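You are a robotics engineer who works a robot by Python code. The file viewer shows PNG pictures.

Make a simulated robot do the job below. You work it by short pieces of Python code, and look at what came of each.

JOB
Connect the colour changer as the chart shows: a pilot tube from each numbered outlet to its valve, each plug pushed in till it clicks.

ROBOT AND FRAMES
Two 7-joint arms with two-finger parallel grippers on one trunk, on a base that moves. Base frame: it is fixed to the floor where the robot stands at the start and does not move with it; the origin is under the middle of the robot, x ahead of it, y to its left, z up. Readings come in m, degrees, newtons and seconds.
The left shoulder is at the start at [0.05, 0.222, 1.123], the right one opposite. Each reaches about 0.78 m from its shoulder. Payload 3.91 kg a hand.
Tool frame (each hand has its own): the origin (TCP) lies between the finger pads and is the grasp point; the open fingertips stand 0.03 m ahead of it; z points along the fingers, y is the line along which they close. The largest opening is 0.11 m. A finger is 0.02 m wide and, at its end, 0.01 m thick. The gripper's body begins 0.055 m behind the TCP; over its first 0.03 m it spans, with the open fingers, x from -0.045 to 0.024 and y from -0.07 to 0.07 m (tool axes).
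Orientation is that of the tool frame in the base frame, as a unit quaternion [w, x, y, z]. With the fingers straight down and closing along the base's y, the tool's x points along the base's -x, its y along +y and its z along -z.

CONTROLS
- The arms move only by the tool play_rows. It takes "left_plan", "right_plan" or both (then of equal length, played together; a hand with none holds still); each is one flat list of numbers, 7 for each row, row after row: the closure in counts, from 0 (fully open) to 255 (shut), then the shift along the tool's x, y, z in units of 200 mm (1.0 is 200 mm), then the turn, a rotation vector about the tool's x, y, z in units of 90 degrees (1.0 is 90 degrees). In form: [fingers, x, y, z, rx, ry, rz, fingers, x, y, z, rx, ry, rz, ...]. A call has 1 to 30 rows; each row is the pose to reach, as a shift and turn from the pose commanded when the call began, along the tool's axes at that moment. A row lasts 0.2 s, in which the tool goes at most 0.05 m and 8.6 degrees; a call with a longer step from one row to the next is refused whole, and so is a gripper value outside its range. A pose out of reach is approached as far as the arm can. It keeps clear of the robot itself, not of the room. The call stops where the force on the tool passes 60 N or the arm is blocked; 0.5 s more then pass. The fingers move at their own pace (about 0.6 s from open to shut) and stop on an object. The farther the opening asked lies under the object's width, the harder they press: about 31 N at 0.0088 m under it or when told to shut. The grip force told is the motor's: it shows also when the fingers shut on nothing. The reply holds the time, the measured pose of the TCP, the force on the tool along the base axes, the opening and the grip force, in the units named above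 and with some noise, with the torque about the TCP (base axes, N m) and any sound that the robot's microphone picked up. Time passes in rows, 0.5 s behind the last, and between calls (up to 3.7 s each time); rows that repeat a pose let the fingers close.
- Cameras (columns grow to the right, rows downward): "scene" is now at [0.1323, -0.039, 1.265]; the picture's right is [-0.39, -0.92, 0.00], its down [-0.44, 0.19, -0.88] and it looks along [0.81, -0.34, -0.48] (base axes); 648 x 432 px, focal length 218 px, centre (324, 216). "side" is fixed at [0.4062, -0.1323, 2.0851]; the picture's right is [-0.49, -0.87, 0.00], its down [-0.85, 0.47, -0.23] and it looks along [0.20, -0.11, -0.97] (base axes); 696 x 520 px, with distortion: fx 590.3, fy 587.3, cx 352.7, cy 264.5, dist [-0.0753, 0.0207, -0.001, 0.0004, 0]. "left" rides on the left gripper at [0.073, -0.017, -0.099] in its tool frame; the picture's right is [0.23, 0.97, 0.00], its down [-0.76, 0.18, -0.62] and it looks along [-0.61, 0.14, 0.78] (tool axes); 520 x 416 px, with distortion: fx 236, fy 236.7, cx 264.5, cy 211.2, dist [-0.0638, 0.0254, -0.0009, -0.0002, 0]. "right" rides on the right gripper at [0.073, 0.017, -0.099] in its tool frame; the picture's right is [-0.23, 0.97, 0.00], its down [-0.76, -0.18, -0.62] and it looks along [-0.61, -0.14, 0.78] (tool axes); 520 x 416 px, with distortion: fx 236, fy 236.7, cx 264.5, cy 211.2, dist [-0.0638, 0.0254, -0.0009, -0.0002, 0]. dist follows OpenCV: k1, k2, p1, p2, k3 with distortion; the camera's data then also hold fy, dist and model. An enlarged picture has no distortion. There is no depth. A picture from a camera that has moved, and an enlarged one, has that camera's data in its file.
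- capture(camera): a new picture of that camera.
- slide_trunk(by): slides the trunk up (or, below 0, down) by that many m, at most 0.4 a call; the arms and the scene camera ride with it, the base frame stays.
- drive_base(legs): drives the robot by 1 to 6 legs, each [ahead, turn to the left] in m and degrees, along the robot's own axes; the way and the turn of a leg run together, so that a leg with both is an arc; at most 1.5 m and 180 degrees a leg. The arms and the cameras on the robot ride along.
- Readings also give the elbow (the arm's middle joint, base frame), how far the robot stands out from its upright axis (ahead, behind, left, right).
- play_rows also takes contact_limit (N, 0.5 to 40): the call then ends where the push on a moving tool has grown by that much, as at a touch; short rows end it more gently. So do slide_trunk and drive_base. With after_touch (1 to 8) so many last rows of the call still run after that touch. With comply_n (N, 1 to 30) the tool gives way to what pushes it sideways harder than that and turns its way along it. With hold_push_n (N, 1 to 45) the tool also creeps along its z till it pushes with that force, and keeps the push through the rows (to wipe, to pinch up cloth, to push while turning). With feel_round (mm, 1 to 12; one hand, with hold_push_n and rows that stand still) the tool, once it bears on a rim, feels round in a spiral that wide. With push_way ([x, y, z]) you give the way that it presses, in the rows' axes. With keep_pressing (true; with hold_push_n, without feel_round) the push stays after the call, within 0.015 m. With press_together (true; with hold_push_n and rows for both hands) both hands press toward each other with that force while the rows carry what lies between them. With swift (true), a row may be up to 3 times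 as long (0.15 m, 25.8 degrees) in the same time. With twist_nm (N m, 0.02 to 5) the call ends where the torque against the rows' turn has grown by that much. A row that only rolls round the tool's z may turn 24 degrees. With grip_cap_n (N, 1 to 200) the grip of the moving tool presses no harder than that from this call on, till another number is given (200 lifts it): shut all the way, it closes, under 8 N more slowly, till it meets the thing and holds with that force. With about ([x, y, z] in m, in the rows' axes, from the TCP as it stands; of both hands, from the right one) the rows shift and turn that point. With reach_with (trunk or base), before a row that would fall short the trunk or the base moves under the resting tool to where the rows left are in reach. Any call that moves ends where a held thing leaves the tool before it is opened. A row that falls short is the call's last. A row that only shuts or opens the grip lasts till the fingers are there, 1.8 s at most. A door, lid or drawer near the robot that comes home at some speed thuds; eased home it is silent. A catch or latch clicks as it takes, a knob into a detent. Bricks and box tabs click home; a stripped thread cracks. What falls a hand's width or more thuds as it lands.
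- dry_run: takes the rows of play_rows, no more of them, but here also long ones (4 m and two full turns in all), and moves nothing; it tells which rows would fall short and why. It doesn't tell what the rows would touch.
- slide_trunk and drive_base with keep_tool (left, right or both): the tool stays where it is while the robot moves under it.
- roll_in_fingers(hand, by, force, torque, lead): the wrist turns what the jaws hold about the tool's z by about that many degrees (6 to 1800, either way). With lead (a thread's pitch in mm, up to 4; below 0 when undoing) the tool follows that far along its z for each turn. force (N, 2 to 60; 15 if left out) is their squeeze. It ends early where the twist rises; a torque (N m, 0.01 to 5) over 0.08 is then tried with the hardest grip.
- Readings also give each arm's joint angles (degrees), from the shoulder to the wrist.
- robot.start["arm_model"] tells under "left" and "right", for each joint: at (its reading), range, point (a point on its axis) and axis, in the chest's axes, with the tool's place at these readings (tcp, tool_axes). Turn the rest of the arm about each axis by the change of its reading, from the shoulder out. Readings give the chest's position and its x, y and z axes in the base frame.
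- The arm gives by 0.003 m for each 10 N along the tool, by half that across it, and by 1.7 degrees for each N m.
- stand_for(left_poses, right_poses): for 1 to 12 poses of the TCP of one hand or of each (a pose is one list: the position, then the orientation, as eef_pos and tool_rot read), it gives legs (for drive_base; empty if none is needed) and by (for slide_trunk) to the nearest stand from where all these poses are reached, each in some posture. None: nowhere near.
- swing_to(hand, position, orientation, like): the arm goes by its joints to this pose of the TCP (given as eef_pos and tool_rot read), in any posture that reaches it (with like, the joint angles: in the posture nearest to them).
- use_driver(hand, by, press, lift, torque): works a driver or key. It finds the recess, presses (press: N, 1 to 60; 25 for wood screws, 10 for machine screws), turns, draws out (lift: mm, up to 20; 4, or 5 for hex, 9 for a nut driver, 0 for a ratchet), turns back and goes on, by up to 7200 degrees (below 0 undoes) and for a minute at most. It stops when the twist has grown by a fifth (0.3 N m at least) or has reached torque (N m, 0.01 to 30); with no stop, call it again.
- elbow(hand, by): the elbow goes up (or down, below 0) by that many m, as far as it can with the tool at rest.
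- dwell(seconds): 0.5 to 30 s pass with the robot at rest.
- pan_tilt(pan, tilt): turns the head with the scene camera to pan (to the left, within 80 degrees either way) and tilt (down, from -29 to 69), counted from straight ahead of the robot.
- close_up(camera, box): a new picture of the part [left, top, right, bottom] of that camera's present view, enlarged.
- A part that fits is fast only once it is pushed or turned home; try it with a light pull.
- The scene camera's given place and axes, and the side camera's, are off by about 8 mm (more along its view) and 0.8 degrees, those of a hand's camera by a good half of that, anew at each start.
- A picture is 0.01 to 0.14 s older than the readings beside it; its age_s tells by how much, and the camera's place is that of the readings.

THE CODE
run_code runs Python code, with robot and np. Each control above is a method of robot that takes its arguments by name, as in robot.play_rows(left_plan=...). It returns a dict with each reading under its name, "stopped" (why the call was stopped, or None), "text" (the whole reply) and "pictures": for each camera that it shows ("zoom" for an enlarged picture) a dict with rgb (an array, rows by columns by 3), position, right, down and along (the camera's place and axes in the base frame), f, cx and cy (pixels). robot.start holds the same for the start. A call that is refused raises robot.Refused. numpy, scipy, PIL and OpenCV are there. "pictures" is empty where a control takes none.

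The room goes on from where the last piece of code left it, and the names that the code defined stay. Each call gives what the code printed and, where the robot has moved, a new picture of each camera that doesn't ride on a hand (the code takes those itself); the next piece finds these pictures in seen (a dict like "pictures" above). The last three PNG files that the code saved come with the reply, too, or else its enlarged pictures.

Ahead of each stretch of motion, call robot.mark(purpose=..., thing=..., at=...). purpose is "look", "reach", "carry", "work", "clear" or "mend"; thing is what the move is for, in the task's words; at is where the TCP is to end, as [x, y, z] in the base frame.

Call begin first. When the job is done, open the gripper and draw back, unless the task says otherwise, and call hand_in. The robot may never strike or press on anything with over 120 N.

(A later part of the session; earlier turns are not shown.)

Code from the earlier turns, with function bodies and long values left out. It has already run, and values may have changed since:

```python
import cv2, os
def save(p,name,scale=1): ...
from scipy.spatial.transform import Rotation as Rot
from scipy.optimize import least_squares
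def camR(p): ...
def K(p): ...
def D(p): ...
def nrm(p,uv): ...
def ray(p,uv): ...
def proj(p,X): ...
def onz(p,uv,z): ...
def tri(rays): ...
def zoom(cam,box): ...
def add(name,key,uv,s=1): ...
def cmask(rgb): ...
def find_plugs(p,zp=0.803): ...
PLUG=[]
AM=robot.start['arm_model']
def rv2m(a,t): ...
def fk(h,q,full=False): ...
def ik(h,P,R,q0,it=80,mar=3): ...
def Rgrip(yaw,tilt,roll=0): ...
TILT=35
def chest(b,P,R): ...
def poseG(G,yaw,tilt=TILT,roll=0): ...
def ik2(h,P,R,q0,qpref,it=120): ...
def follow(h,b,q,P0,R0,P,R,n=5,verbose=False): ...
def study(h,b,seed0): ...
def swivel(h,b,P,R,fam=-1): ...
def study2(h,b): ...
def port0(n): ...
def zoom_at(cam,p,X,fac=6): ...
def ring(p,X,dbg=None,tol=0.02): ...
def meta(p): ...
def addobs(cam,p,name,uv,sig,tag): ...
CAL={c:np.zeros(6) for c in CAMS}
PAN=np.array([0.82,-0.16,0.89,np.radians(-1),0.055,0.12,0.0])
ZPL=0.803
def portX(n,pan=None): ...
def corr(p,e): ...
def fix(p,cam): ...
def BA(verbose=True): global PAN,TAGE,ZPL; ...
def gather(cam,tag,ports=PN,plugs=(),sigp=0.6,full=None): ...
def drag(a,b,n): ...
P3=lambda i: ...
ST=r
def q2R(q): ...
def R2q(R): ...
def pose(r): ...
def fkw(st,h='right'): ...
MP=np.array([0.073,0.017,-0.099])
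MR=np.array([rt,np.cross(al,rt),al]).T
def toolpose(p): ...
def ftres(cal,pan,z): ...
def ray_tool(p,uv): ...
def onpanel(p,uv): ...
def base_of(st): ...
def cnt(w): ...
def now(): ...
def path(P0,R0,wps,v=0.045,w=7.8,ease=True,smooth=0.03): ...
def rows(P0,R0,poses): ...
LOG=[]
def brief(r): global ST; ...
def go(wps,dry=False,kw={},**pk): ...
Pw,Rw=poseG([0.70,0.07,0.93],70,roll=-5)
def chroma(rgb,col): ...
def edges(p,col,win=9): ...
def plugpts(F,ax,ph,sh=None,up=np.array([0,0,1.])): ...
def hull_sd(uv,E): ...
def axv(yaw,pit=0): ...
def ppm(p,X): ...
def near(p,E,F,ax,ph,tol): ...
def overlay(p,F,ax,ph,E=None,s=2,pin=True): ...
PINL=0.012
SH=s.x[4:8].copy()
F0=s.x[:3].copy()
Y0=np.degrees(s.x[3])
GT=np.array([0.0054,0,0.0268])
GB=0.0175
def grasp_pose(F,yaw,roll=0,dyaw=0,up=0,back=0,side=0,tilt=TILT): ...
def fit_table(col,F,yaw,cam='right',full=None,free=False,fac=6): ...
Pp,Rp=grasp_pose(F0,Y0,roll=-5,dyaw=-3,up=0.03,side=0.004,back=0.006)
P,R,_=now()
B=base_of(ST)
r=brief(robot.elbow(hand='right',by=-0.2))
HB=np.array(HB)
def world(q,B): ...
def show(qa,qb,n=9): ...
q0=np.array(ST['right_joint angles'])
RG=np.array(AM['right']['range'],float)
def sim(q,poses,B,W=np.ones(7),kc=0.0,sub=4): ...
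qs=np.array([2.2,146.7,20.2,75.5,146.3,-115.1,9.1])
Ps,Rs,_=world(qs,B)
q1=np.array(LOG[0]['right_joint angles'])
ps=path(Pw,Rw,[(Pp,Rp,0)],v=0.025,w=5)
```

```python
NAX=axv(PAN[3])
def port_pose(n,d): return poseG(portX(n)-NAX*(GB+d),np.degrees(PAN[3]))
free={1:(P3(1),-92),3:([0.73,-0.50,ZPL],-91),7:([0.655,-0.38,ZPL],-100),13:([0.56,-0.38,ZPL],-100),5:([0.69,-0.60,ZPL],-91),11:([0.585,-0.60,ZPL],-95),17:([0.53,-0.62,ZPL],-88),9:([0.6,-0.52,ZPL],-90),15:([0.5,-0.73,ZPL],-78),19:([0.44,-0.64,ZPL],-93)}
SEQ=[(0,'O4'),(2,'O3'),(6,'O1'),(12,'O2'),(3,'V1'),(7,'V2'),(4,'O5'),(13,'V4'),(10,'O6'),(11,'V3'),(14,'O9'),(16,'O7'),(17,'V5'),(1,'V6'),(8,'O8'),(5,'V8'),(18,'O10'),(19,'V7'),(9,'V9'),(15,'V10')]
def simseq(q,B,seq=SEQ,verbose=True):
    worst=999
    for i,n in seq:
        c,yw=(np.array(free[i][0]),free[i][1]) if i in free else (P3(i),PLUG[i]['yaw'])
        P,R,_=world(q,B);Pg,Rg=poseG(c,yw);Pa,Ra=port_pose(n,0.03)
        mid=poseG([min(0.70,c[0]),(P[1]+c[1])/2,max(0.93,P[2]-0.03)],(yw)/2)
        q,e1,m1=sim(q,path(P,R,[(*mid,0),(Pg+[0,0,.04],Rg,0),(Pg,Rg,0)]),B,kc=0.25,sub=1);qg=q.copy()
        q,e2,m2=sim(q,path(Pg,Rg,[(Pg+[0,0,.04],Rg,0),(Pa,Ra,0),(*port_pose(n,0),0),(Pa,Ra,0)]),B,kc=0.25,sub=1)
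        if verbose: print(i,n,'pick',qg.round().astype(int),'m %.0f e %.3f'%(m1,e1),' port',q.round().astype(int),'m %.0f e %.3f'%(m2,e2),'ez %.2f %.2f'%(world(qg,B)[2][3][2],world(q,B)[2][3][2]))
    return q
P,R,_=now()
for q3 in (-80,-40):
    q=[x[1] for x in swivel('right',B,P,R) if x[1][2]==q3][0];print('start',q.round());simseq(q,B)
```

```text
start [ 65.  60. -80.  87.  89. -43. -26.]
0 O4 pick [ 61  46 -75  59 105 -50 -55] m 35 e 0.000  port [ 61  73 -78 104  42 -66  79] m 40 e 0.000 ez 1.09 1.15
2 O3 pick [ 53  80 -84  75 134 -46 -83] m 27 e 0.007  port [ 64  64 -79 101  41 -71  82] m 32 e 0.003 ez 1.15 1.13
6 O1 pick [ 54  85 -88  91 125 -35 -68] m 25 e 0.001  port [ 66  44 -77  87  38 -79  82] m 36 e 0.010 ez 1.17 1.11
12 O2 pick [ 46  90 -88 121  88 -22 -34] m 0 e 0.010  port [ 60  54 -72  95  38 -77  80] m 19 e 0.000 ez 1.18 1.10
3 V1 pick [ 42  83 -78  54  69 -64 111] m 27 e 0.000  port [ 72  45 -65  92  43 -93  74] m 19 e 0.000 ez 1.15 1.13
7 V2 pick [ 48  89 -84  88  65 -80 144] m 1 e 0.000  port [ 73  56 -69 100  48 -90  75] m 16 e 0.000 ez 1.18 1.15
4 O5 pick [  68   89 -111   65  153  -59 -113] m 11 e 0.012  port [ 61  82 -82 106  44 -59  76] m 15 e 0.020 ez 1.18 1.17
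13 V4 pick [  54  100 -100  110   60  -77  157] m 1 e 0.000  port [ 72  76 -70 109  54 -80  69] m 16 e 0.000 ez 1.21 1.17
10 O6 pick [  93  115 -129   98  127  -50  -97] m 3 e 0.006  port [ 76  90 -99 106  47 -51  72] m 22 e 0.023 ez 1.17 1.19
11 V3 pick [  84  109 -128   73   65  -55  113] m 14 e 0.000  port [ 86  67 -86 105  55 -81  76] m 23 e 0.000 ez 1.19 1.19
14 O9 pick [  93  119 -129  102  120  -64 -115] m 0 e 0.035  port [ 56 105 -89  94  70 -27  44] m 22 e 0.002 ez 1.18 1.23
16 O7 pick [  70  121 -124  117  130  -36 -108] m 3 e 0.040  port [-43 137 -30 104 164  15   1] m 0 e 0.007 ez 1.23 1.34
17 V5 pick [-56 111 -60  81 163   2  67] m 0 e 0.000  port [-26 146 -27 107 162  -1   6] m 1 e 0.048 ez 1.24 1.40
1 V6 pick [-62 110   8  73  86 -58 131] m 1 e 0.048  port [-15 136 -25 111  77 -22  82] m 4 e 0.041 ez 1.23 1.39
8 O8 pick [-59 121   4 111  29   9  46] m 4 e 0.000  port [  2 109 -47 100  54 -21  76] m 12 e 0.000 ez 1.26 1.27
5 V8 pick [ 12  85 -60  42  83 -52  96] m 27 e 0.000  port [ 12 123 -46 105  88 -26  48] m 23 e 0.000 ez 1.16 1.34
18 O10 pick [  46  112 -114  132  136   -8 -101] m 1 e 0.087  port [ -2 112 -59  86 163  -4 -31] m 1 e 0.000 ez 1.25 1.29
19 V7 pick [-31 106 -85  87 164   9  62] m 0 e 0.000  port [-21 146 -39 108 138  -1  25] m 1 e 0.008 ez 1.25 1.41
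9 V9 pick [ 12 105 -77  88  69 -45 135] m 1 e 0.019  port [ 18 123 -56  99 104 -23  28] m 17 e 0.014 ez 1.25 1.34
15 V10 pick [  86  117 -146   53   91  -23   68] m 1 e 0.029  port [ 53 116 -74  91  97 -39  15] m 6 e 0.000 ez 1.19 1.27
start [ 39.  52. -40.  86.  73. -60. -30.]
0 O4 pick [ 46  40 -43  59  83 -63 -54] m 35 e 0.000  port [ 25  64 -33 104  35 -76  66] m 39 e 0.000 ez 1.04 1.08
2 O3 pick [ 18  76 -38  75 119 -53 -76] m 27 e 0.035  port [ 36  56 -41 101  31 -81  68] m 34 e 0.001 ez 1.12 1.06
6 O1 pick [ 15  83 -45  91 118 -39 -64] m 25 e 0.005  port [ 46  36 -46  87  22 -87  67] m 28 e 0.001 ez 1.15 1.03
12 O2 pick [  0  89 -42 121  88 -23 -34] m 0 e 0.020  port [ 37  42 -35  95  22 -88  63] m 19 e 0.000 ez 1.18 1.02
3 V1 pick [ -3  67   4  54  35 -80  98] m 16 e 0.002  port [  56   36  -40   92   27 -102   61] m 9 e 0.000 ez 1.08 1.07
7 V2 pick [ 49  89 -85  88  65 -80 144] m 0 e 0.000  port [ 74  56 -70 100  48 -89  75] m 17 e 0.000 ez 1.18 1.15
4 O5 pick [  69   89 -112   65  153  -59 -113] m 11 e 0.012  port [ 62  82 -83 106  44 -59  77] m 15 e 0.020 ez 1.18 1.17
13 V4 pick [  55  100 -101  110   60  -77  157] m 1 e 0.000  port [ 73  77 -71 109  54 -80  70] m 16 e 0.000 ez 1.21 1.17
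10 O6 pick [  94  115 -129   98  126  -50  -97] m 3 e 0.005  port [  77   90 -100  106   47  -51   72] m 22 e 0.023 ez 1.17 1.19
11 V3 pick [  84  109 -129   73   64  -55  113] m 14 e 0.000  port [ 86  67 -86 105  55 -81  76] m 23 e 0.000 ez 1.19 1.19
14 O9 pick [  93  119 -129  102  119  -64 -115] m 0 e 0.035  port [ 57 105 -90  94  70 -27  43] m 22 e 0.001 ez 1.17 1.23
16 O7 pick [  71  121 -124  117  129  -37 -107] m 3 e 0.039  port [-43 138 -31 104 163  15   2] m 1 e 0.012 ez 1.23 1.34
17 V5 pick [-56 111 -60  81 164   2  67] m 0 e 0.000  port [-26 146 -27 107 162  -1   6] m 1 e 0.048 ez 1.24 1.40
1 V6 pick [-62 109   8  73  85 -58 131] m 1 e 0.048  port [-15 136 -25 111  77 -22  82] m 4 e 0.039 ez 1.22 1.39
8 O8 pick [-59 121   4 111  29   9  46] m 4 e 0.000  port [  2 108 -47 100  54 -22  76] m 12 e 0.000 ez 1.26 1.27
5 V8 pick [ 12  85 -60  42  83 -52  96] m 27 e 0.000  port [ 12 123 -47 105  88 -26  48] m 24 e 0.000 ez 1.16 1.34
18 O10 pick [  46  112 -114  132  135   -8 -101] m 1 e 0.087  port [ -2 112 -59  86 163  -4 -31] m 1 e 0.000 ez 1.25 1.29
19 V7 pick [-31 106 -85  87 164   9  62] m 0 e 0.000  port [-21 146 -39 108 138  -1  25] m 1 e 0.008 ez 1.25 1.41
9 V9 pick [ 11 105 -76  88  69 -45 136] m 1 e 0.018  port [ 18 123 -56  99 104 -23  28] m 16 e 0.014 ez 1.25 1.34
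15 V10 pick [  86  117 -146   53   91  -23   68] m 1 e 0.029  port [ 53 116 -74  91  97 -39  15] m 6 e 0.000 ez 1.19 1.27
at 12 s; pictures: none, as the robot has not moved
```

```python
P,R,_=now();q0=np.array(ST['right_joint angles'])
Pb,Rb=grasp_pose(F0,Y0,roll=-5,dyaw=-8,up=0.065,side=0.04,back=0.02)
qb=[x[1] for x in swivel('right',B,Pb,Rb) if x[1][2]==-40][0];print(Pb,qb.round())
for d in ([-0.08,0,0.02],[-0.11,0,0.03],[-0.11,-0.03,0.03],[-0.14,-0.02,0.03]):
    qa,e,m=sim(q0,path(P,R,[(P+d,R,0)],v=0.03),B,kc=0.5);print(d,qa.round(),e,m);show(qa,qb,7)
```

```text
[0.7253 0.0776 0.9148] [ 38.  54. -40.  91.  73. -61. -27.]
[-0.08, 0, 0.02] [-54. 139.  13. 108. 159.  -0. -58.] 0.003321314396123633 0.0
[0.659 0.079 0.927] [ 0.17  0.56 -0.81] elbow [ 0.56 -0.19  1.31] xmax 0.711 zmin 0.895
[0.719 0.001 0.977] [ 0.28  0.56 -0.78] elbow [ 0.53 -0.27  1.32] xmax 0.764 zmin 0.944
[ 0.742 -0.066  0.99 ] [ 0.33  0.56 -0.76] elbow [ 0.49 -0.34  1.28] xmax 0.784 zmin 0.957
[ 0.744 -0.097  0.968] [ 0.32  0.57 -0.76] elbow [ 0.47 -0.37  1.22] xmax 0.787 zmin 0.936
[ 0.738 -0.079  0.932] [ 0.27  0.58 -0.77] elbow [ 0.47 -0.37  1.15] xmax 0.786 zmin 0.901
[ 0.732 -0.015  0.908] [ 0.19  0.59 -0.79] elbow [ 0.49 -0.33  1.09] xmax 0.784 zmin 0.877
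[0.725 0.078 0.915] [ 0.16  0.55 -0.82] elbow [ 0.52 -0.26  1.06] xmax 0.778 zmin 0.882
[-0.11, 0, 0.03] [-50. 142.   9. 116. 158.   5. -54.] 0.0033093882041251 0.0
[0.629 0.079 0.937] [ 0.17  0.56 -0.81] elbow [ 0.55 -0.18  1.33] xmax 0.681 zmin 0.905
[0.693 0.014 0.986] [ 0.28  0.58 -0.77] elbow [ 0.52 -0.27  1.33] xmax 0.739 zmin 0.953
[ 0.724 -0.048  1.   ] [ 0.33  0.59 -0.74] elbow [ 0.49 -0.34  1.29] xmax 0.766 zmin 0.968
[ 0.733 -0.08   0.98 ] [ 0.32  0.6  -0.74] elbow [ 0.47 -0.37  1.23] xmax 0.776 zmin 0.948
[ 0.733 -0.066  0.943] [ 0.27  0.6  -0.75] elbow [ 0.47 -0.37  1.15] xmax 0.780 zmin 0.913
[ 0.73  -0.009  0.915] [ 0.2   0.6  -0.78] elbow [ 0.49 -0.33  1.09] xmax 0.782 zmin 0.885
[0.725 0.078 0.915] [ 0.16  0.55 -0.82] elbow [ 0.52 -0.26  1.06] xmax 0.778 zmin 0.882
[-0.11, -0.03, 0.03] [-46. 137.   5. 118. 155.   4. -56.] 0.0032996582530108605 0.0
[0.629 0.049 0.937] [ 0.17  0.56 -0.81] elbow [ 0.54 -0.21  1.33] xmax 0.681 zmin 0.905
[ 0.683 -0.005  0.976] [ 0.26  0.59 -0.77] elbow [ 0.51 -0.29  1.32] xmax 0.729 zmin 0.944
[ 0.71  -0.052  0.985] [ 0.3   0.6  -0.74] elbow [ 0.49 -0.35  1.28] xmax 0.754 zmin 0.953
[ 0.72  -0.073  0.966] [ 0.29  0.61 -0.73] elbow [ 0.47 -0.37  1.21] xmax 0.766 zmin 0.935
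[ 0.724 -0.055  0.936] [ 0.25  0.62 -0.75] elbow [ 0.47 -0.37  1.15] xmax 0.773 zmin 0.905
[ 0.725 -0.001  0.913] [ 0.19  0.6  -0.77] elbow [ 0.49 -0.33  1.09] xmax 0.778 zmin 0.882
[0.725 0.078 0.915] [ 0.16  0.55 -0.82] elbow [ 0.52 -0.26  1.06] xmax 0.778 zmin 0.882
[-0.14, -0.02, 0.03] [-46. 142.   4. 124. 157.  10. -55.] 0.0033074533768095563 0.0
[0.599 0.059 0.937] [ 0.17  0.56 -0.81] elbow [ 0.54 -0.19  1.34] xmax 0.651 zmin 0.905
[0.662 0.013 0.982] [ 0.26  0.61 -0.75] elbow [ 0.51 -0.27  1.33] xmax 0.708 zmin 0.949
[ 0.697 -0.035  0.996] [ 0.3   0.63 -0.72] elbow [ 0.49 -0.34  1.29] xmax 0.741 zmin 0.964
[ 0.714 -0.061  0.979] [ 0.3   0.64 -0.71] elbow [ 0.47 -0.37  1.23] xmax 0.758 zmin 0.948
[ 0.721 -0.049  0.947] [ 0.26  0.64 -0.73] elbow [ 0.47 -0.37  1.15] xmax 0.769 zmin 0.916
[0.725 0.001 0.919] [ 0.2   0.61 -0.76] elbow [ 0.49 -0.33  1.09] xmax 0.776 zmin 0.888
[0.725 0.078 0.915] [ 0.16  0.55 -0.82] elbow [ 0.52 -0.26  1.06] xmax 0.778 zmin 0.882
at 12 s; pictures: none, as the robot has not moved
```

```python
Pa=P+[-0.11,-0.03,0.03]
r=go([(Pa,R,0.023)],dry=True,v=0.035)
if 'every row is in reach' in r['text']:
    robot.mark(purpose='mend',thing='right arm posture (joint limit)',at=[float(x) for x in Pb])
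    r=go([(Pa,R,0.023)],v=0.035)
    show(np.array(ST['right_joint angles']),qb,7)
```

```text
6 every row is in reach
t 13.2 stop None F [-0.8, -0.4, -0.2] gap 0.0235 grip 0.0 q [-46 139   4 118 146   5 -46] chest z 1.1935 ["right joints allow a turn about the tool's z of: [230.0, -170.0]"]
   rows 6 err mm [-1.5  2.7  1.3] deg [-0.31 -0.09 -0.11]
[0.627 0.05  0.938] [ 0.18  0.55 -0.82] elbow [ 0.54 -0.2   1.34] xmax 0.679 zmin 0.906
[ 0.684 -0.007  0.977] [ 0.27  0.57 -0.78] elbow [ 0.51 -0.28  1.33] xmax 0.730 zmin 0.944
[ 0.714 -0.058  0.985] [ 0.32  0.57 -0.75] elbow [ 0.49 -0.34  1.28] xmax 0.756 zmin 0.953
[ 0.726 -0.08   0.966] [ 0.32  0.58 -0.75] elbow [ 0.47 -0.37  1.22] xmax 0.769 zmin 0.934
[ 0.729 -0.062  0.935] [ 0.28  0.59 -0.76] elbow [ 0.47 -0.37  1.15] xmax 0.776 zmin 0.904
[ 0.729 -0.005  0.913] [ 0.21  0.59 -0.78] elbow [ 0.49 -0.33  1.09] xmax 0.780 zmin 0.882
[0.725 0.078 0.915] [ 0.16  0.55 -0.82] elbow [ 0.52 -0.26  1.06] xmax 0.778 zmin 0.882
at 13 s; pictures: scene, side
```

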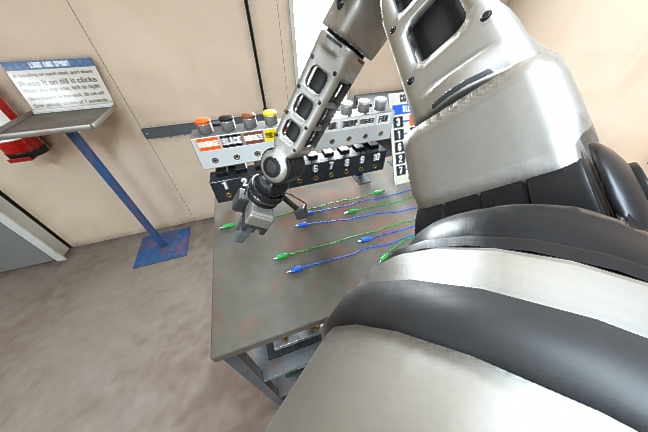

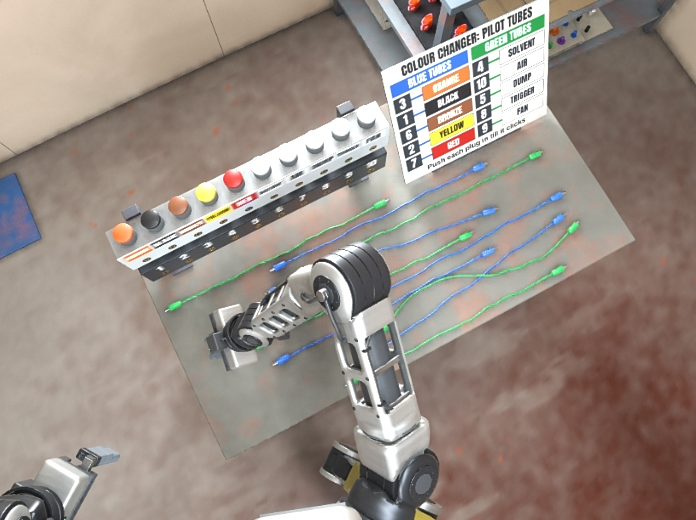

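```python
r=brief(robot.swing_to(hand='right',position=[float(x) for x in Pb],orientation=R2q(Rb),like=[float(x) for x in qb]))
P,R,_=now();print((P-Pb)*1000,np.degrees(Rot.from_matrix(R@Rb.T).as_rotvec()),r['right_elbow'])
f=gather('right','h3',ports=['O1','O2','O3'])
F,yaw,im=fit_table('g',F0,Y0);F_,yaw_,im=fit_table('g',F0,Y0,free=True)
BA()
F,yaw,im=fit_table('g',F0,Y0);F_,yaw_,im=fit_table('g',F0,Y0,free=True);save(im,'a.png')
```

```text
t 16.4 stop None F [-0.4, -0.4, -0.7] gap 0.0235 grip 0.0 q [ 37  53 -38  90  72 -62 -28] chest z 1.1936 []
[ 0.5884  0.7404 -1.0507] [-0.1433  0.0576  0.1859] [0.5211, -0.2571, 1.0519]
right ['O1', 'O2']
  fit right F [0.7705 0.1266 0.8252] yaw 88.9 pitch 0.0 roll 0.0 n 407 rms 0.48
  fit right F [0.7703 0.1263 0.8255] yaw 88.9 pitch 0.3 roll 0.5 n 407 rms 0.39
scene [ 4.8  3.7 21.5] [ 0.34 -0.47  0.09] sd [0.6 0.9 0.6] rms 0.34
side [-0.9 -1.3  1.2] [-0.23 -0.17  0.02] sd [1.  1.4 0.9] rms 0.27
left [-0.6 -1.6 -2. ] [-0.09 -0.18  0.19] sd [0.8 0.9 0.7] rms 0.3
right [ 0.6 -0.8  2.8] [0.02 0.11 0.21] sd [0.3 0.3 0.4] rms 0.34
panel [ 0.8189 -0.1563  0.8932 -0.0219  0.054   0.1149  0.    ] yaw -1.2567101183382137 sd [0.0005 0.0005 0.0004 0.0012 0.     0.0001 0.0001]
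plug z 0.8249059962547401 0.0004939642281897435
  fit right F [0.7707 0.1269 0.8249] yaw 88.9 pitch 0.0 roll -0.0 n 407 rms 0.64
  fit right F [0.7703 0.1263 0.8256] yaw 89.0 pitch 0.4 roll 0.2 n 408 rms 0.44
at 16 s; pictures: scene, side, a.png
```

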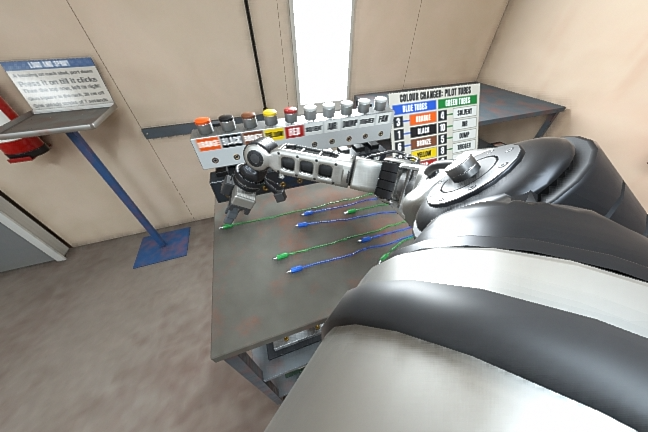

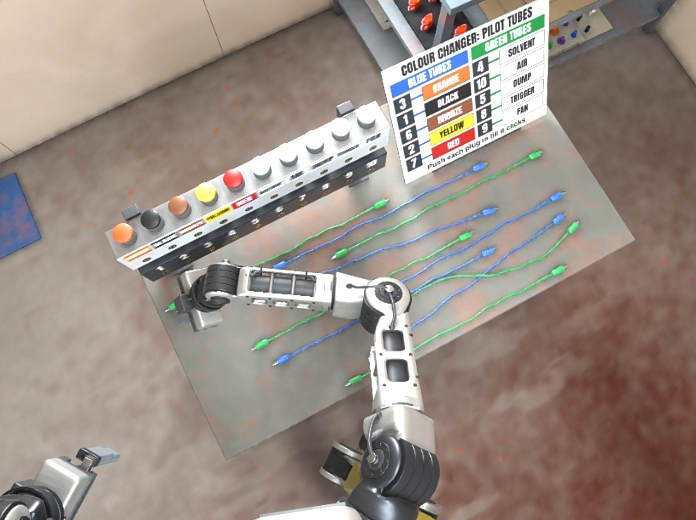

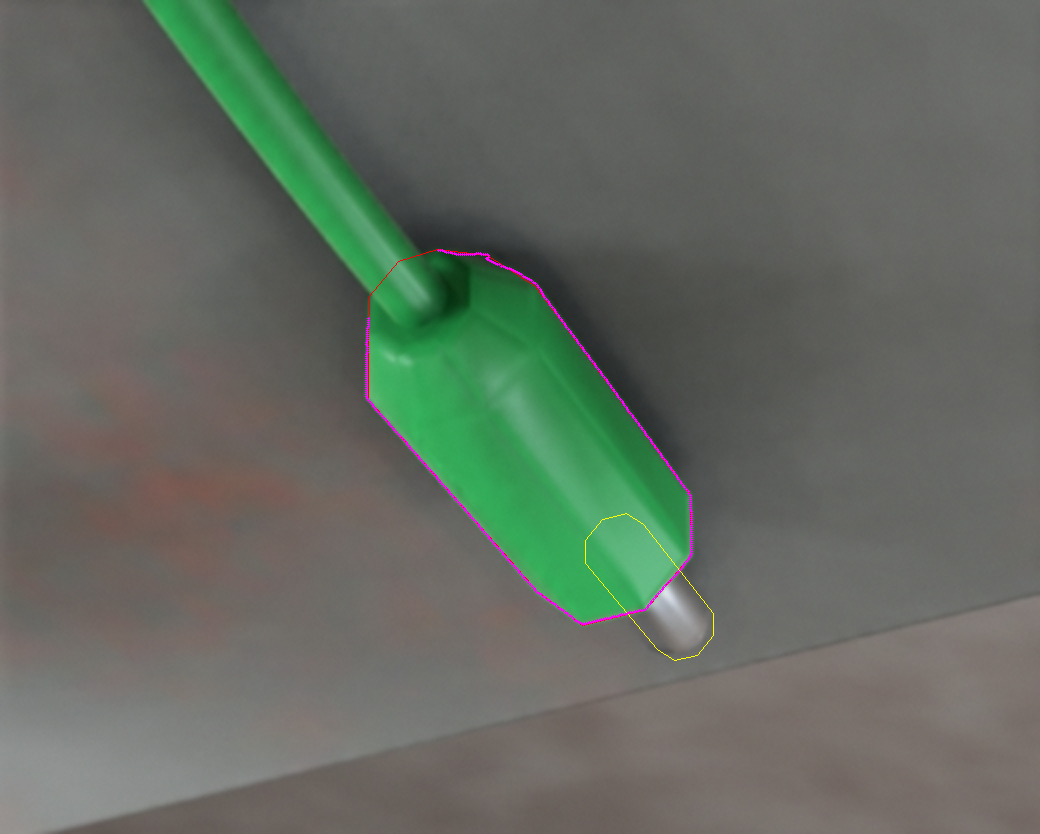

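```python
F0,Y0=F_,yaw_
Pg,Rg=grasp_pose(F0,Y0,roll=-5,dyaw=-3,up=0.0015)
robot.mark(purpose='reach',thing='green pilot tube, left plug (for outlet 4)',at=[float(x) for x in Pg])
Pp,Rp=grasp_pose(F0,Y0,roll=-5,dyaw=-3,up=0.02,side=0.002)
r=go([(Pp,Rp,0.023)],v=0.025,w=5)
F0,Y0,im=fit_table('g',F0,Y0,free=True);save(im,'a.png')
P,R,pc=now();save(pc,'b.png',2)
H=P+HB@R.T;print('clearance',(-(H-PAN[:3])@NAX).min())
sd=robot.capture(camera='side')['pictures']['side'];save(zoom_at('side',fix(sd,'side'),F0+[0.02,-0.05,0.08],fac=5),'c.png',1.4)
```

```text
t 17.8 stop None F [0.1, 0.1, -0.9] gap 0.0235 grip 0.1 q [ 42  43 -40  70  76 -61 -47] chest z 1.1936 ["right joints allow a turn about the tool's z of: [290.0, -120.0]"]
   rows 5 err mm [-0.1 -0.3  1.1] deg [0.25 0.05 0.04]
  fit right F [0.7708 0.1262 0.8264] yaw 89.0 pitch 0.4 roll 0.1 n 498 rms 0.59
clearance 0.004918388760997399
at 18 s; pictures: scene, side, a.png, b.png, c.png
```

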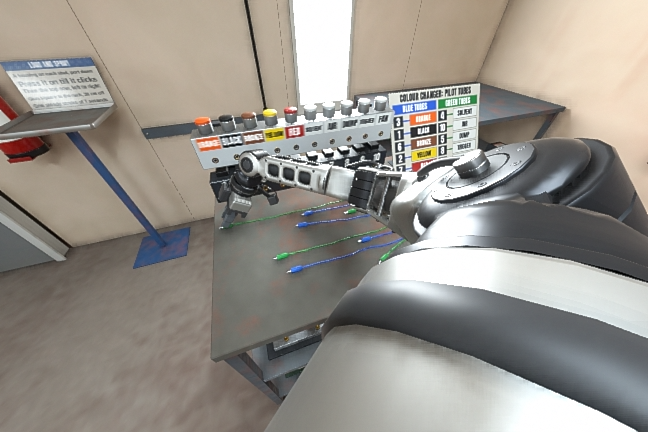

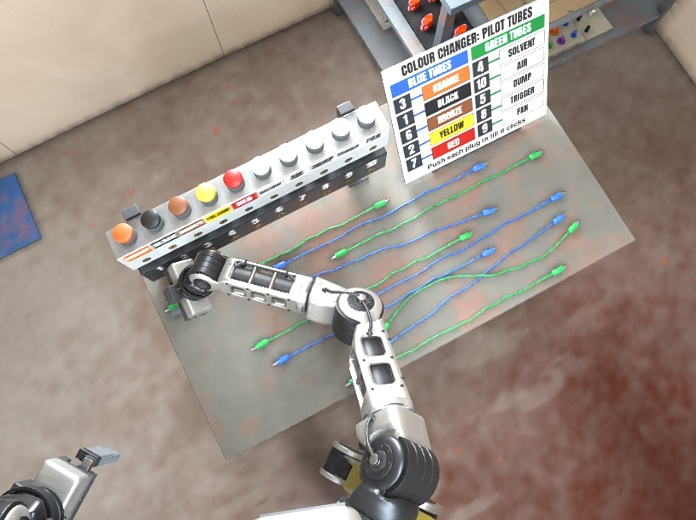

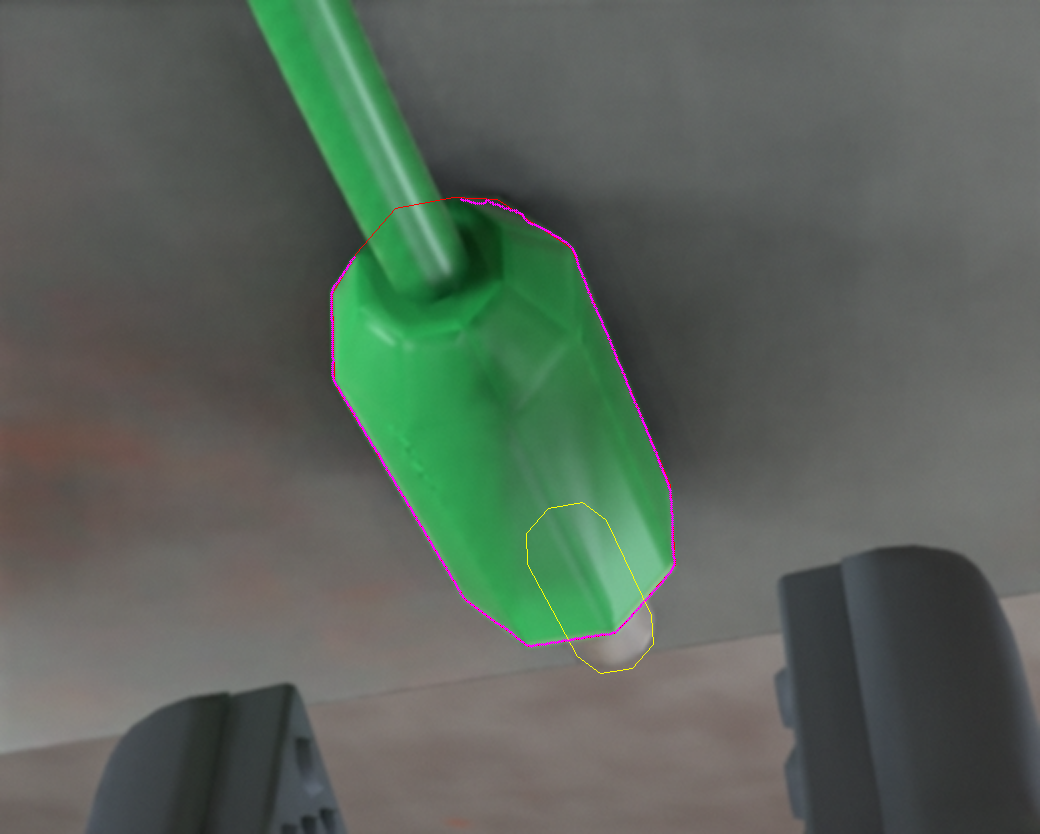

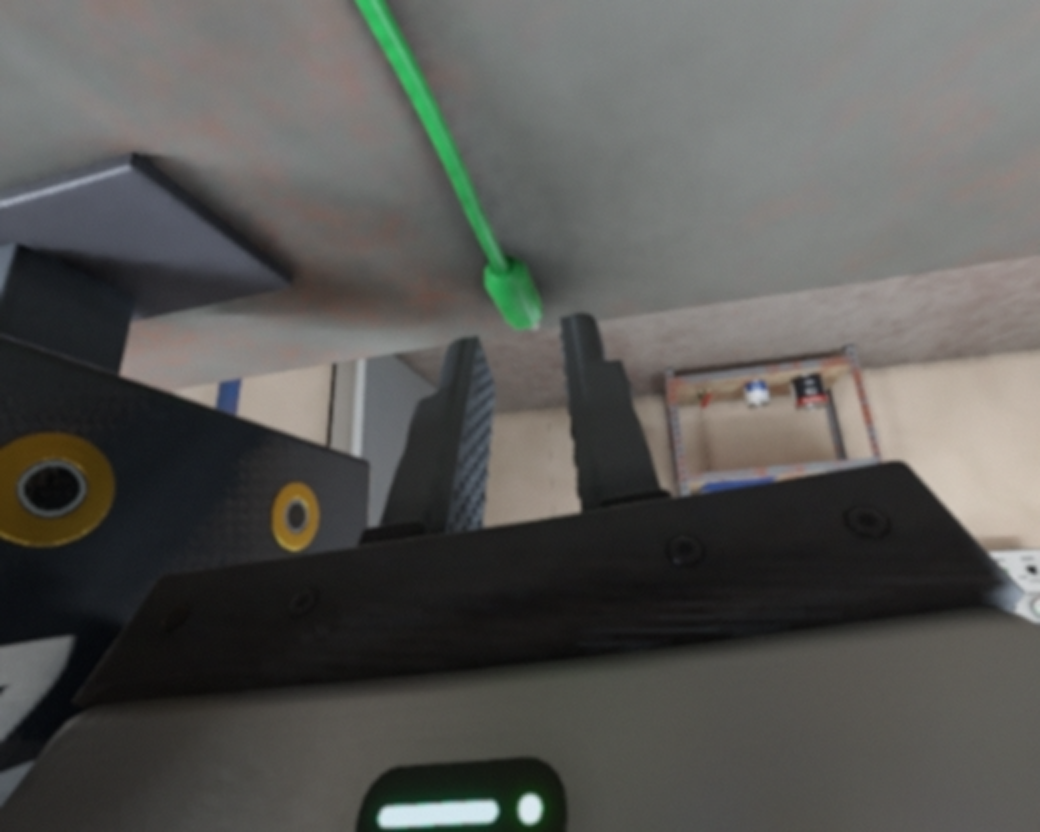

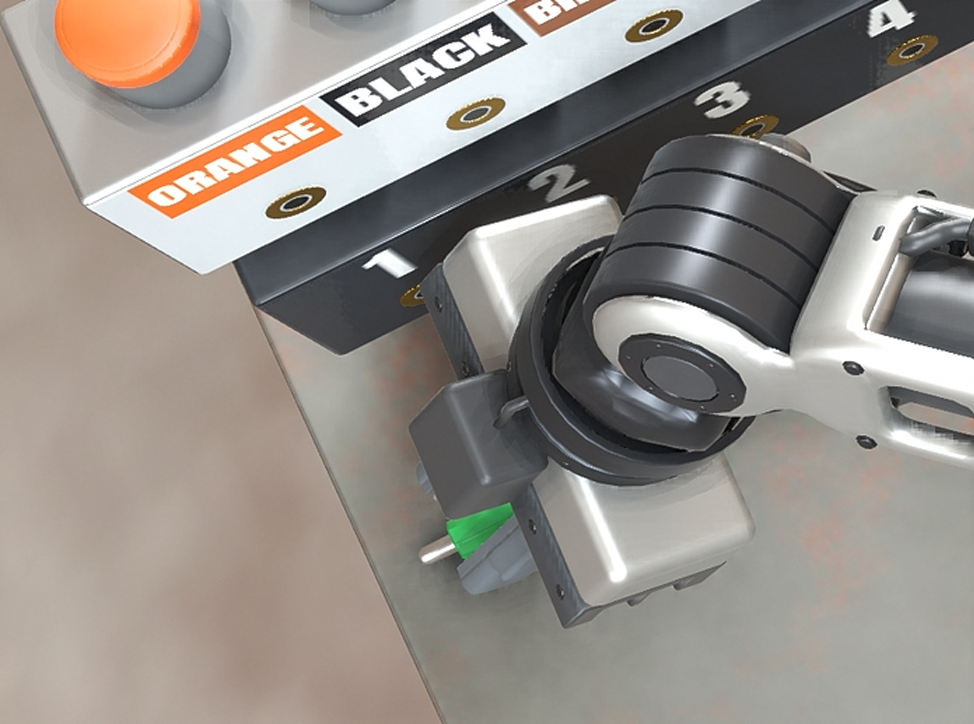

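```python
Pg,Rg=grasp_pose(F0,Y0,roll=-5,dyaw=-3,up=0.0012,side=0.0008)
r=go([(Pg,Rg,0.023)],v=0.006,w=5,kw=dict(contact_limit=6))
if r['stopped'] is None:
    r=brief(robot.play_rows(right_plan=[255,0,0,0,0,0,0]))
P,R,pc=now();zz=zoom_at('right',fix(pc,'right'),P+R@GT);save(zz,'a.png',2)
sc=robot.capture(camera='scene')['pictures']['scene'];save(zoom_at('scene',fix(sc,'scene'),P+R@GT),'b.png',2)
```

```text
t 19.5 stop None F [0.2, 0.4, -0.8] gap 0.0235 grip 0.1 q [ 42  42 -40  67  76 -59 -50] chest z 1.1936 ["right joints allow a turn about the tool's z of: [290.0, -120.0]"]
   rows 6 err mm [-0.3 -1.7 -0.4] deg [ 0.24 -0.   -0.07]
t 20.0 stop None F [0.2, -0.4, 1.3] gap 0.0115 grip 30.7 q [ 42  41 -40  66  76 -60 -49] chest z 1.1936 ['right_mean force: [0.02, 0.0, 0.44]', "right joints allow a turn about the tool's z of: [290.0, -120.0]"]
at 20 s; pictures: scene, side, a.png, b.png
```

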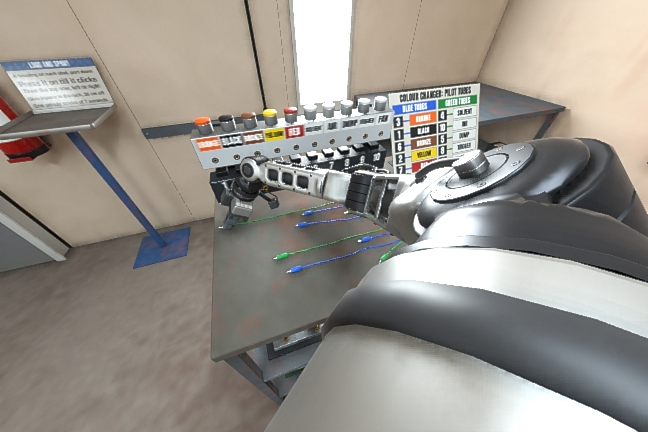

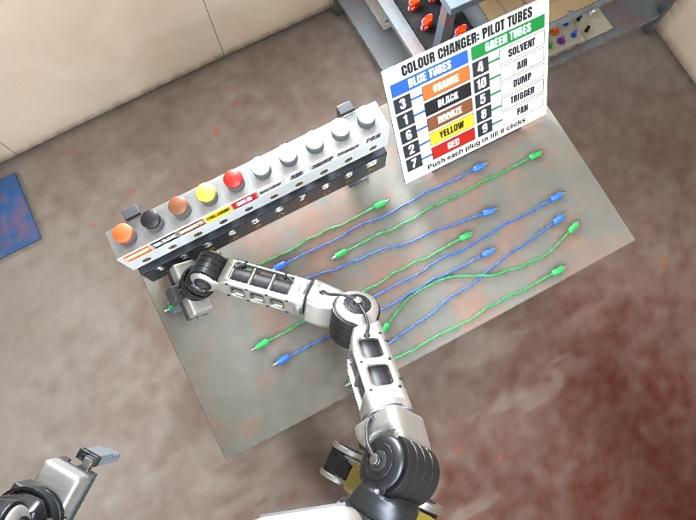

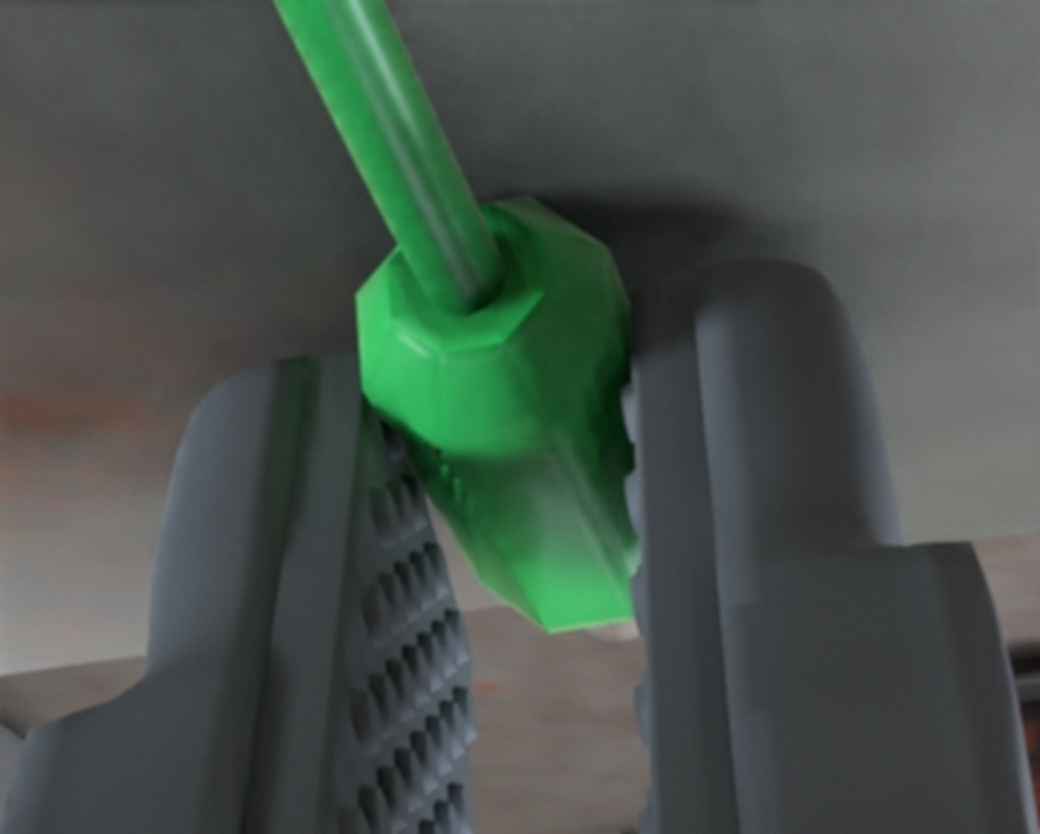

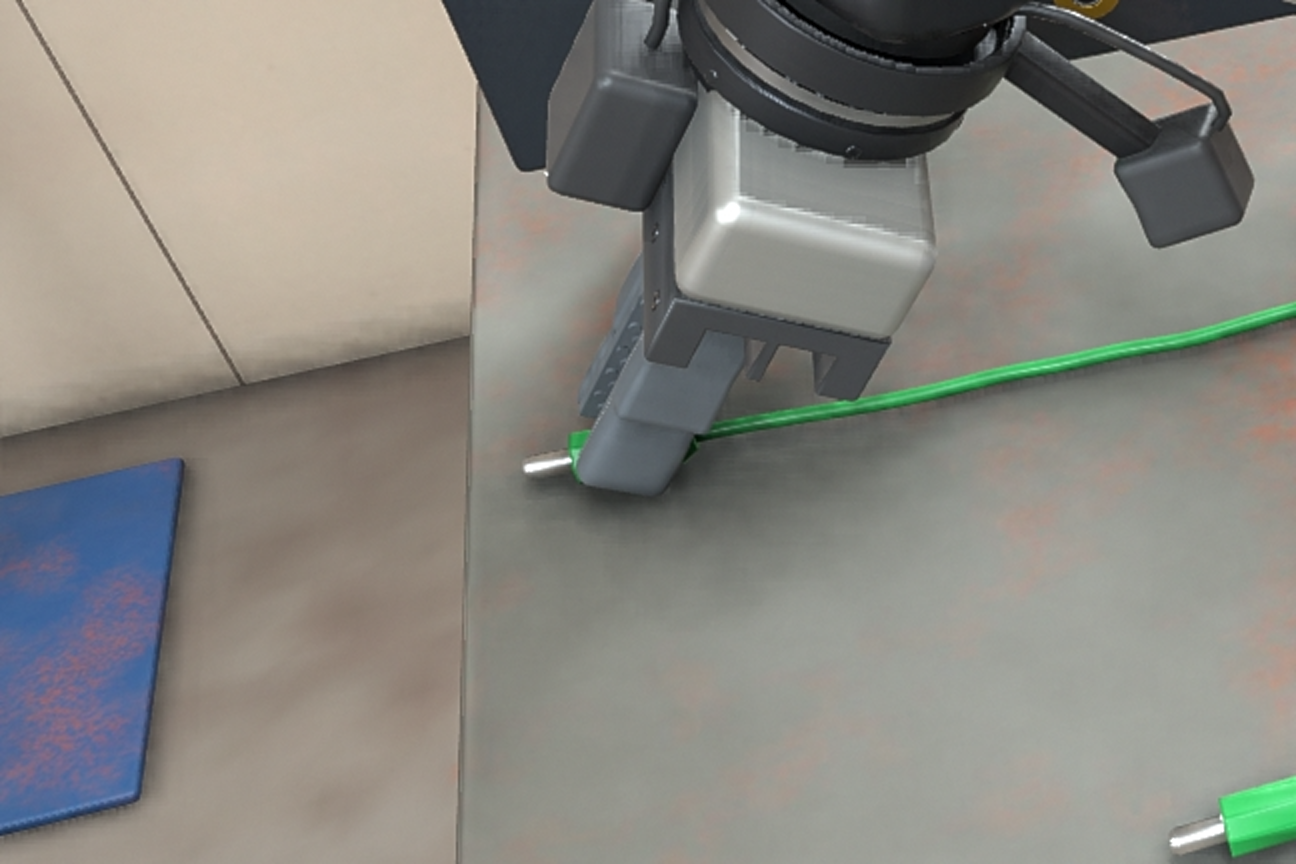

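```python
def intool(p):
    """the picture p of the right camera with its pose in the tool frame"""
    e=CAL['right'];Rc=MR@Rot.from_rotvec(e[3:]).as_matrix();q=dict(p);q.update(position=MP+MR@e[:3],right=Rc[:,0],down=Rc[:,1],along=Rc[:,2]);return q
R0T=Rgrip(0,TILT)   # tool axes in the nominal plug frame
def inhand(col,gap=0.0124,x0=None):
    P,R,pc=now();p=intool(zoom_at('right',intool(pc),GT));E0=edges(p,col)
    fg=np.array([(x,y,z) for x in(-.01,.01) for y in(gap/2-0.0012,0.02) for z in(-.04,.0305)])
    E0=E0[hull_sd(proj(p,fg),E0)>6]
    def g(x):
        Rp_=R0T.T@Rot.from_euler('zy',[x[3],-x[4]]).as_matrix()
        return GT+R0T.T@x[:3]+Rp_[:,0]*GB,Rp_[:,0],x[5]
    up=R0T.T@[0,0,1.];pts=lambda x:plugpts(*g(x),up=up)
    w=1/np.array([0.004,0.0004,0.002,np.radians(2),np.radians(4),np.radians(10)])*3
    best=None
    for xs in ([np.zeros(6),np.r_[0,0,-.0015,0,0,0],np.r_[0,0,.0015,0,0,0]] if x0 is None else [x0]):
        x=xs.copy()
        for tol in (0.002,0.001,0.0006,0.0004):
            k=ppm(p,GT);d=hull_sd(proj(p,pts(x)),E0)/k;F,ax,_=g(x)
            t=proj(p,[F-ax*(SH[1]+SH[2]),F-ax*0.05]);v=t[1]-t[0];s=np.clip((E0-t[0])@v/(v@v),0,1);dt=np.linalg.norm(E0-t[0]-s[:,None]*v,axis=1)/k
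            E=E0[(np.abs(d)<tol)&(dt>0.0036)]
            s_=least_squares(lambda x:np.r_[hull_sd(proj(p,pts(x)),E),x*w],x,loss='cauchy',f_scale=max(1.0,tol*k/5),x_scale=[1e-3]*3+[.03]*3);x=s_.x
        d=hull_sd(proj(p,pts(x)),E0);sc=np.exp(-d**2/2/1.2**2).sum()
        if best is None or sc>best[0]: best=(sc,x,E,np.sqrt(np.mean(s_.fun[:-6]**2)))
    sc,x,E,rms=best;F,ax,ph=g(x)
    im=cv2.resize(p['rgb'],None,fx=2,fy=2,interpolation=cv2.INTER_CUBIC);T=lambda u:np.round((u+0.5)*2-0.5).astype(np.int32)
    cv2.polylines(im,[cv2.convexHull(T(proj(p,pts(x))))],True,(255,0,0),1)
    cv2.polylines(im,[cv2.convexHull(T(proj(p,plugpts(F+ax*PINL,ax,ph,[.0023,PINL,0,.0023],up=up))))],True,(255,255,0),1)
    cv2.polylines(im,[T(proj(p,pts(x)[16:]))],True,(0,255,255),1)
    for e in T(E): cv2.circle(im,tuple(int(v) for v in e),1,(255,0,255),-1)
    print('  in hand: fwd/side/up mm',(x[:3]*1000).round(2),'yaw/pitch/roll',np.degrees(x[3:]).round(1),'score %.0f rms %.2f'%(sc,rms))
    return dict(F=F,ax=ax,x=x,im=im,score=sc,p=p)
IH=inhand('g');save(IH['im'],'a.png')
P,R,_=now();print('world F',P+R@IH['F'],R@IH['ax'],'before',F0)
```

```text
in hand: fwd/side/up mm [ 0.66 -0.2  -2.82] yaw/pitch/roll [1.6 2.2 2.1] score 226 rms 1.16
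world F [0.7704 0.1255 0.8267] [0.0396 0.9987 0.0322] before [0.7708 0.1262 0.8264]
at 20 s; pictures: a.png
```

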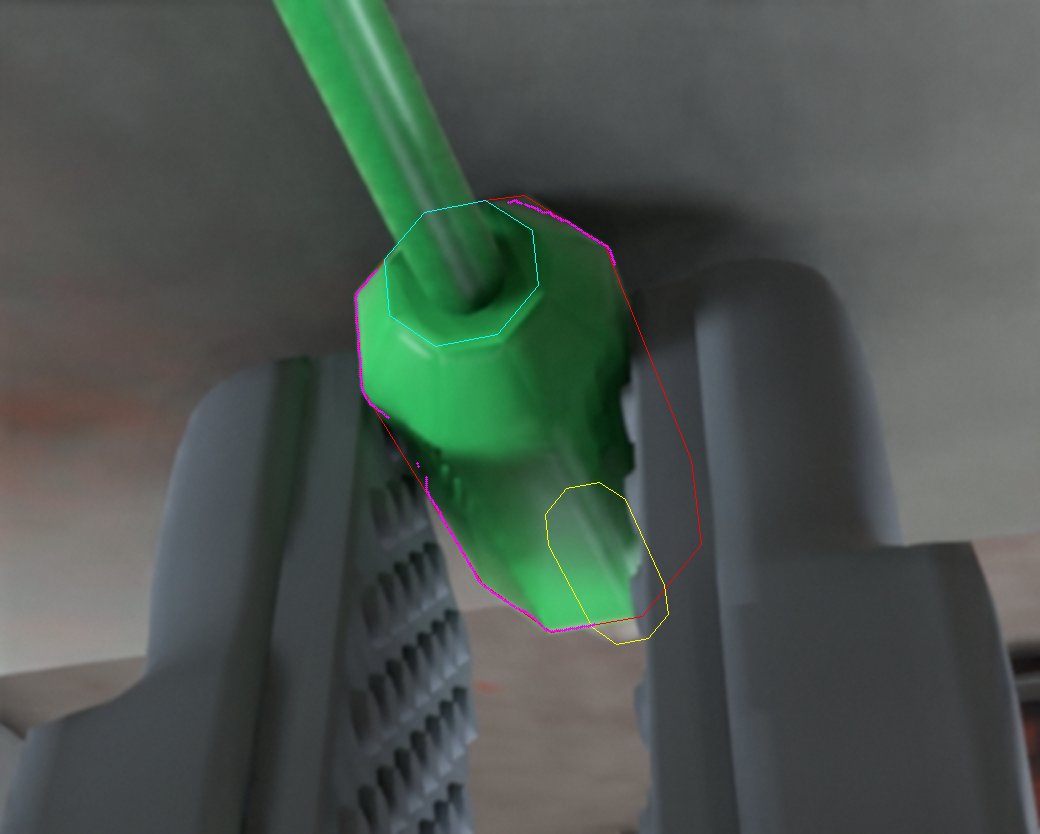

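```python
def at_port(IH,X,d,off=(0,0,0),use_ax=1.0):
    """tool pose with the plug's front face d before the panel point X, plug square to the panel"""
    NAX=axv(PAN[3]);R=Rgrip(np.degrees(PAN[3]),TILT);a=R@IH['ax'];c=np.cross(a,NAX)
    R=Rot.from_rotvec(c*use_ax).as_matrix()@R
    tip=IH['F']+IH['ax']*PINL
    return X-NAX*(d-PINL)+np.array(off)-R@tip,R
def check(wps,IH=None,**pk):
    P,R,_=now();ps=path(P,R,wps,**pk);pts=HB if IH is None else np.r_[HB,[IH['F']+IH['ax']*PINL]]
    cl=[(-((p+pts@r.T)-PAN[:3])@axv(PAN[3])).min() for p,r,_ in ps];zm=[(p+HB@r.T)[:,2].min() for p,r,_ in ps]
    q,e,m=sim(ST['right_joint angles'],ps,base_of(ST),kc=0.5,sub=3)
    d=robot.dry_run(right_plan=rows(P,R,ps[:30]))['text']
    print('  check rows',len(ps),'panel clear',(np.array(cl)*1000).round().astype(int),'zmin %.3f'%min(zm[1:]),'q end',q.round().astype(int),'margin %.0f e %.3f'%(m,e),'|',d)
    return 'every row is in reach' in d
P,R,_=now()
wps=[(P+[-0.02,0,0.03],R,0),(*poseG([0.725,0.01,0.885],42),0),(*at_port(IH,portX('O4'),0.028),0)]
ok=check(wps,IH,v=0.03,w=7)
if ok:
    robot.mark(purpose='carry',thing='green pilot tube plug to outlet 4',at=[float(x) for x in wps[-1][0]])
    r=go(wps,v=0.03,w=7)
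    IH=inhand('g');save(IH['im'],'a.png');P,R,pc=now();save(pc,'b.png',2)
```

```text
check rows 16 panel clear [ 9 20 28 34 41 49 57 66 67 60 51 41 32 24 18 16] zmin 0.845 q end [ 24  59 -26 102  34 -81  62] margin 34 e 0.000 | every row is in reach
t 23.7 stop None F [1.3, 0.1, 0.3] gap 0.0115 grip 31.0 q [ 24  60 -27 102  34 -80  63] chest z 1.1938 ["right joints allow a turn about the tool's z of: [190.0, -250.0]"]
   rows 16 err mm [ 1.9  0.7 -2.4] deg [ 0.07 -0.23 -0.31]
  in hand: fwd/side/up mm [ 1.07 -0.21 -2.96] yaw/pitch/roll [1.7 2.3 3.6] score 266 rms 0.96
at 24 s; pictures: scene, side, a.png, b.png
```

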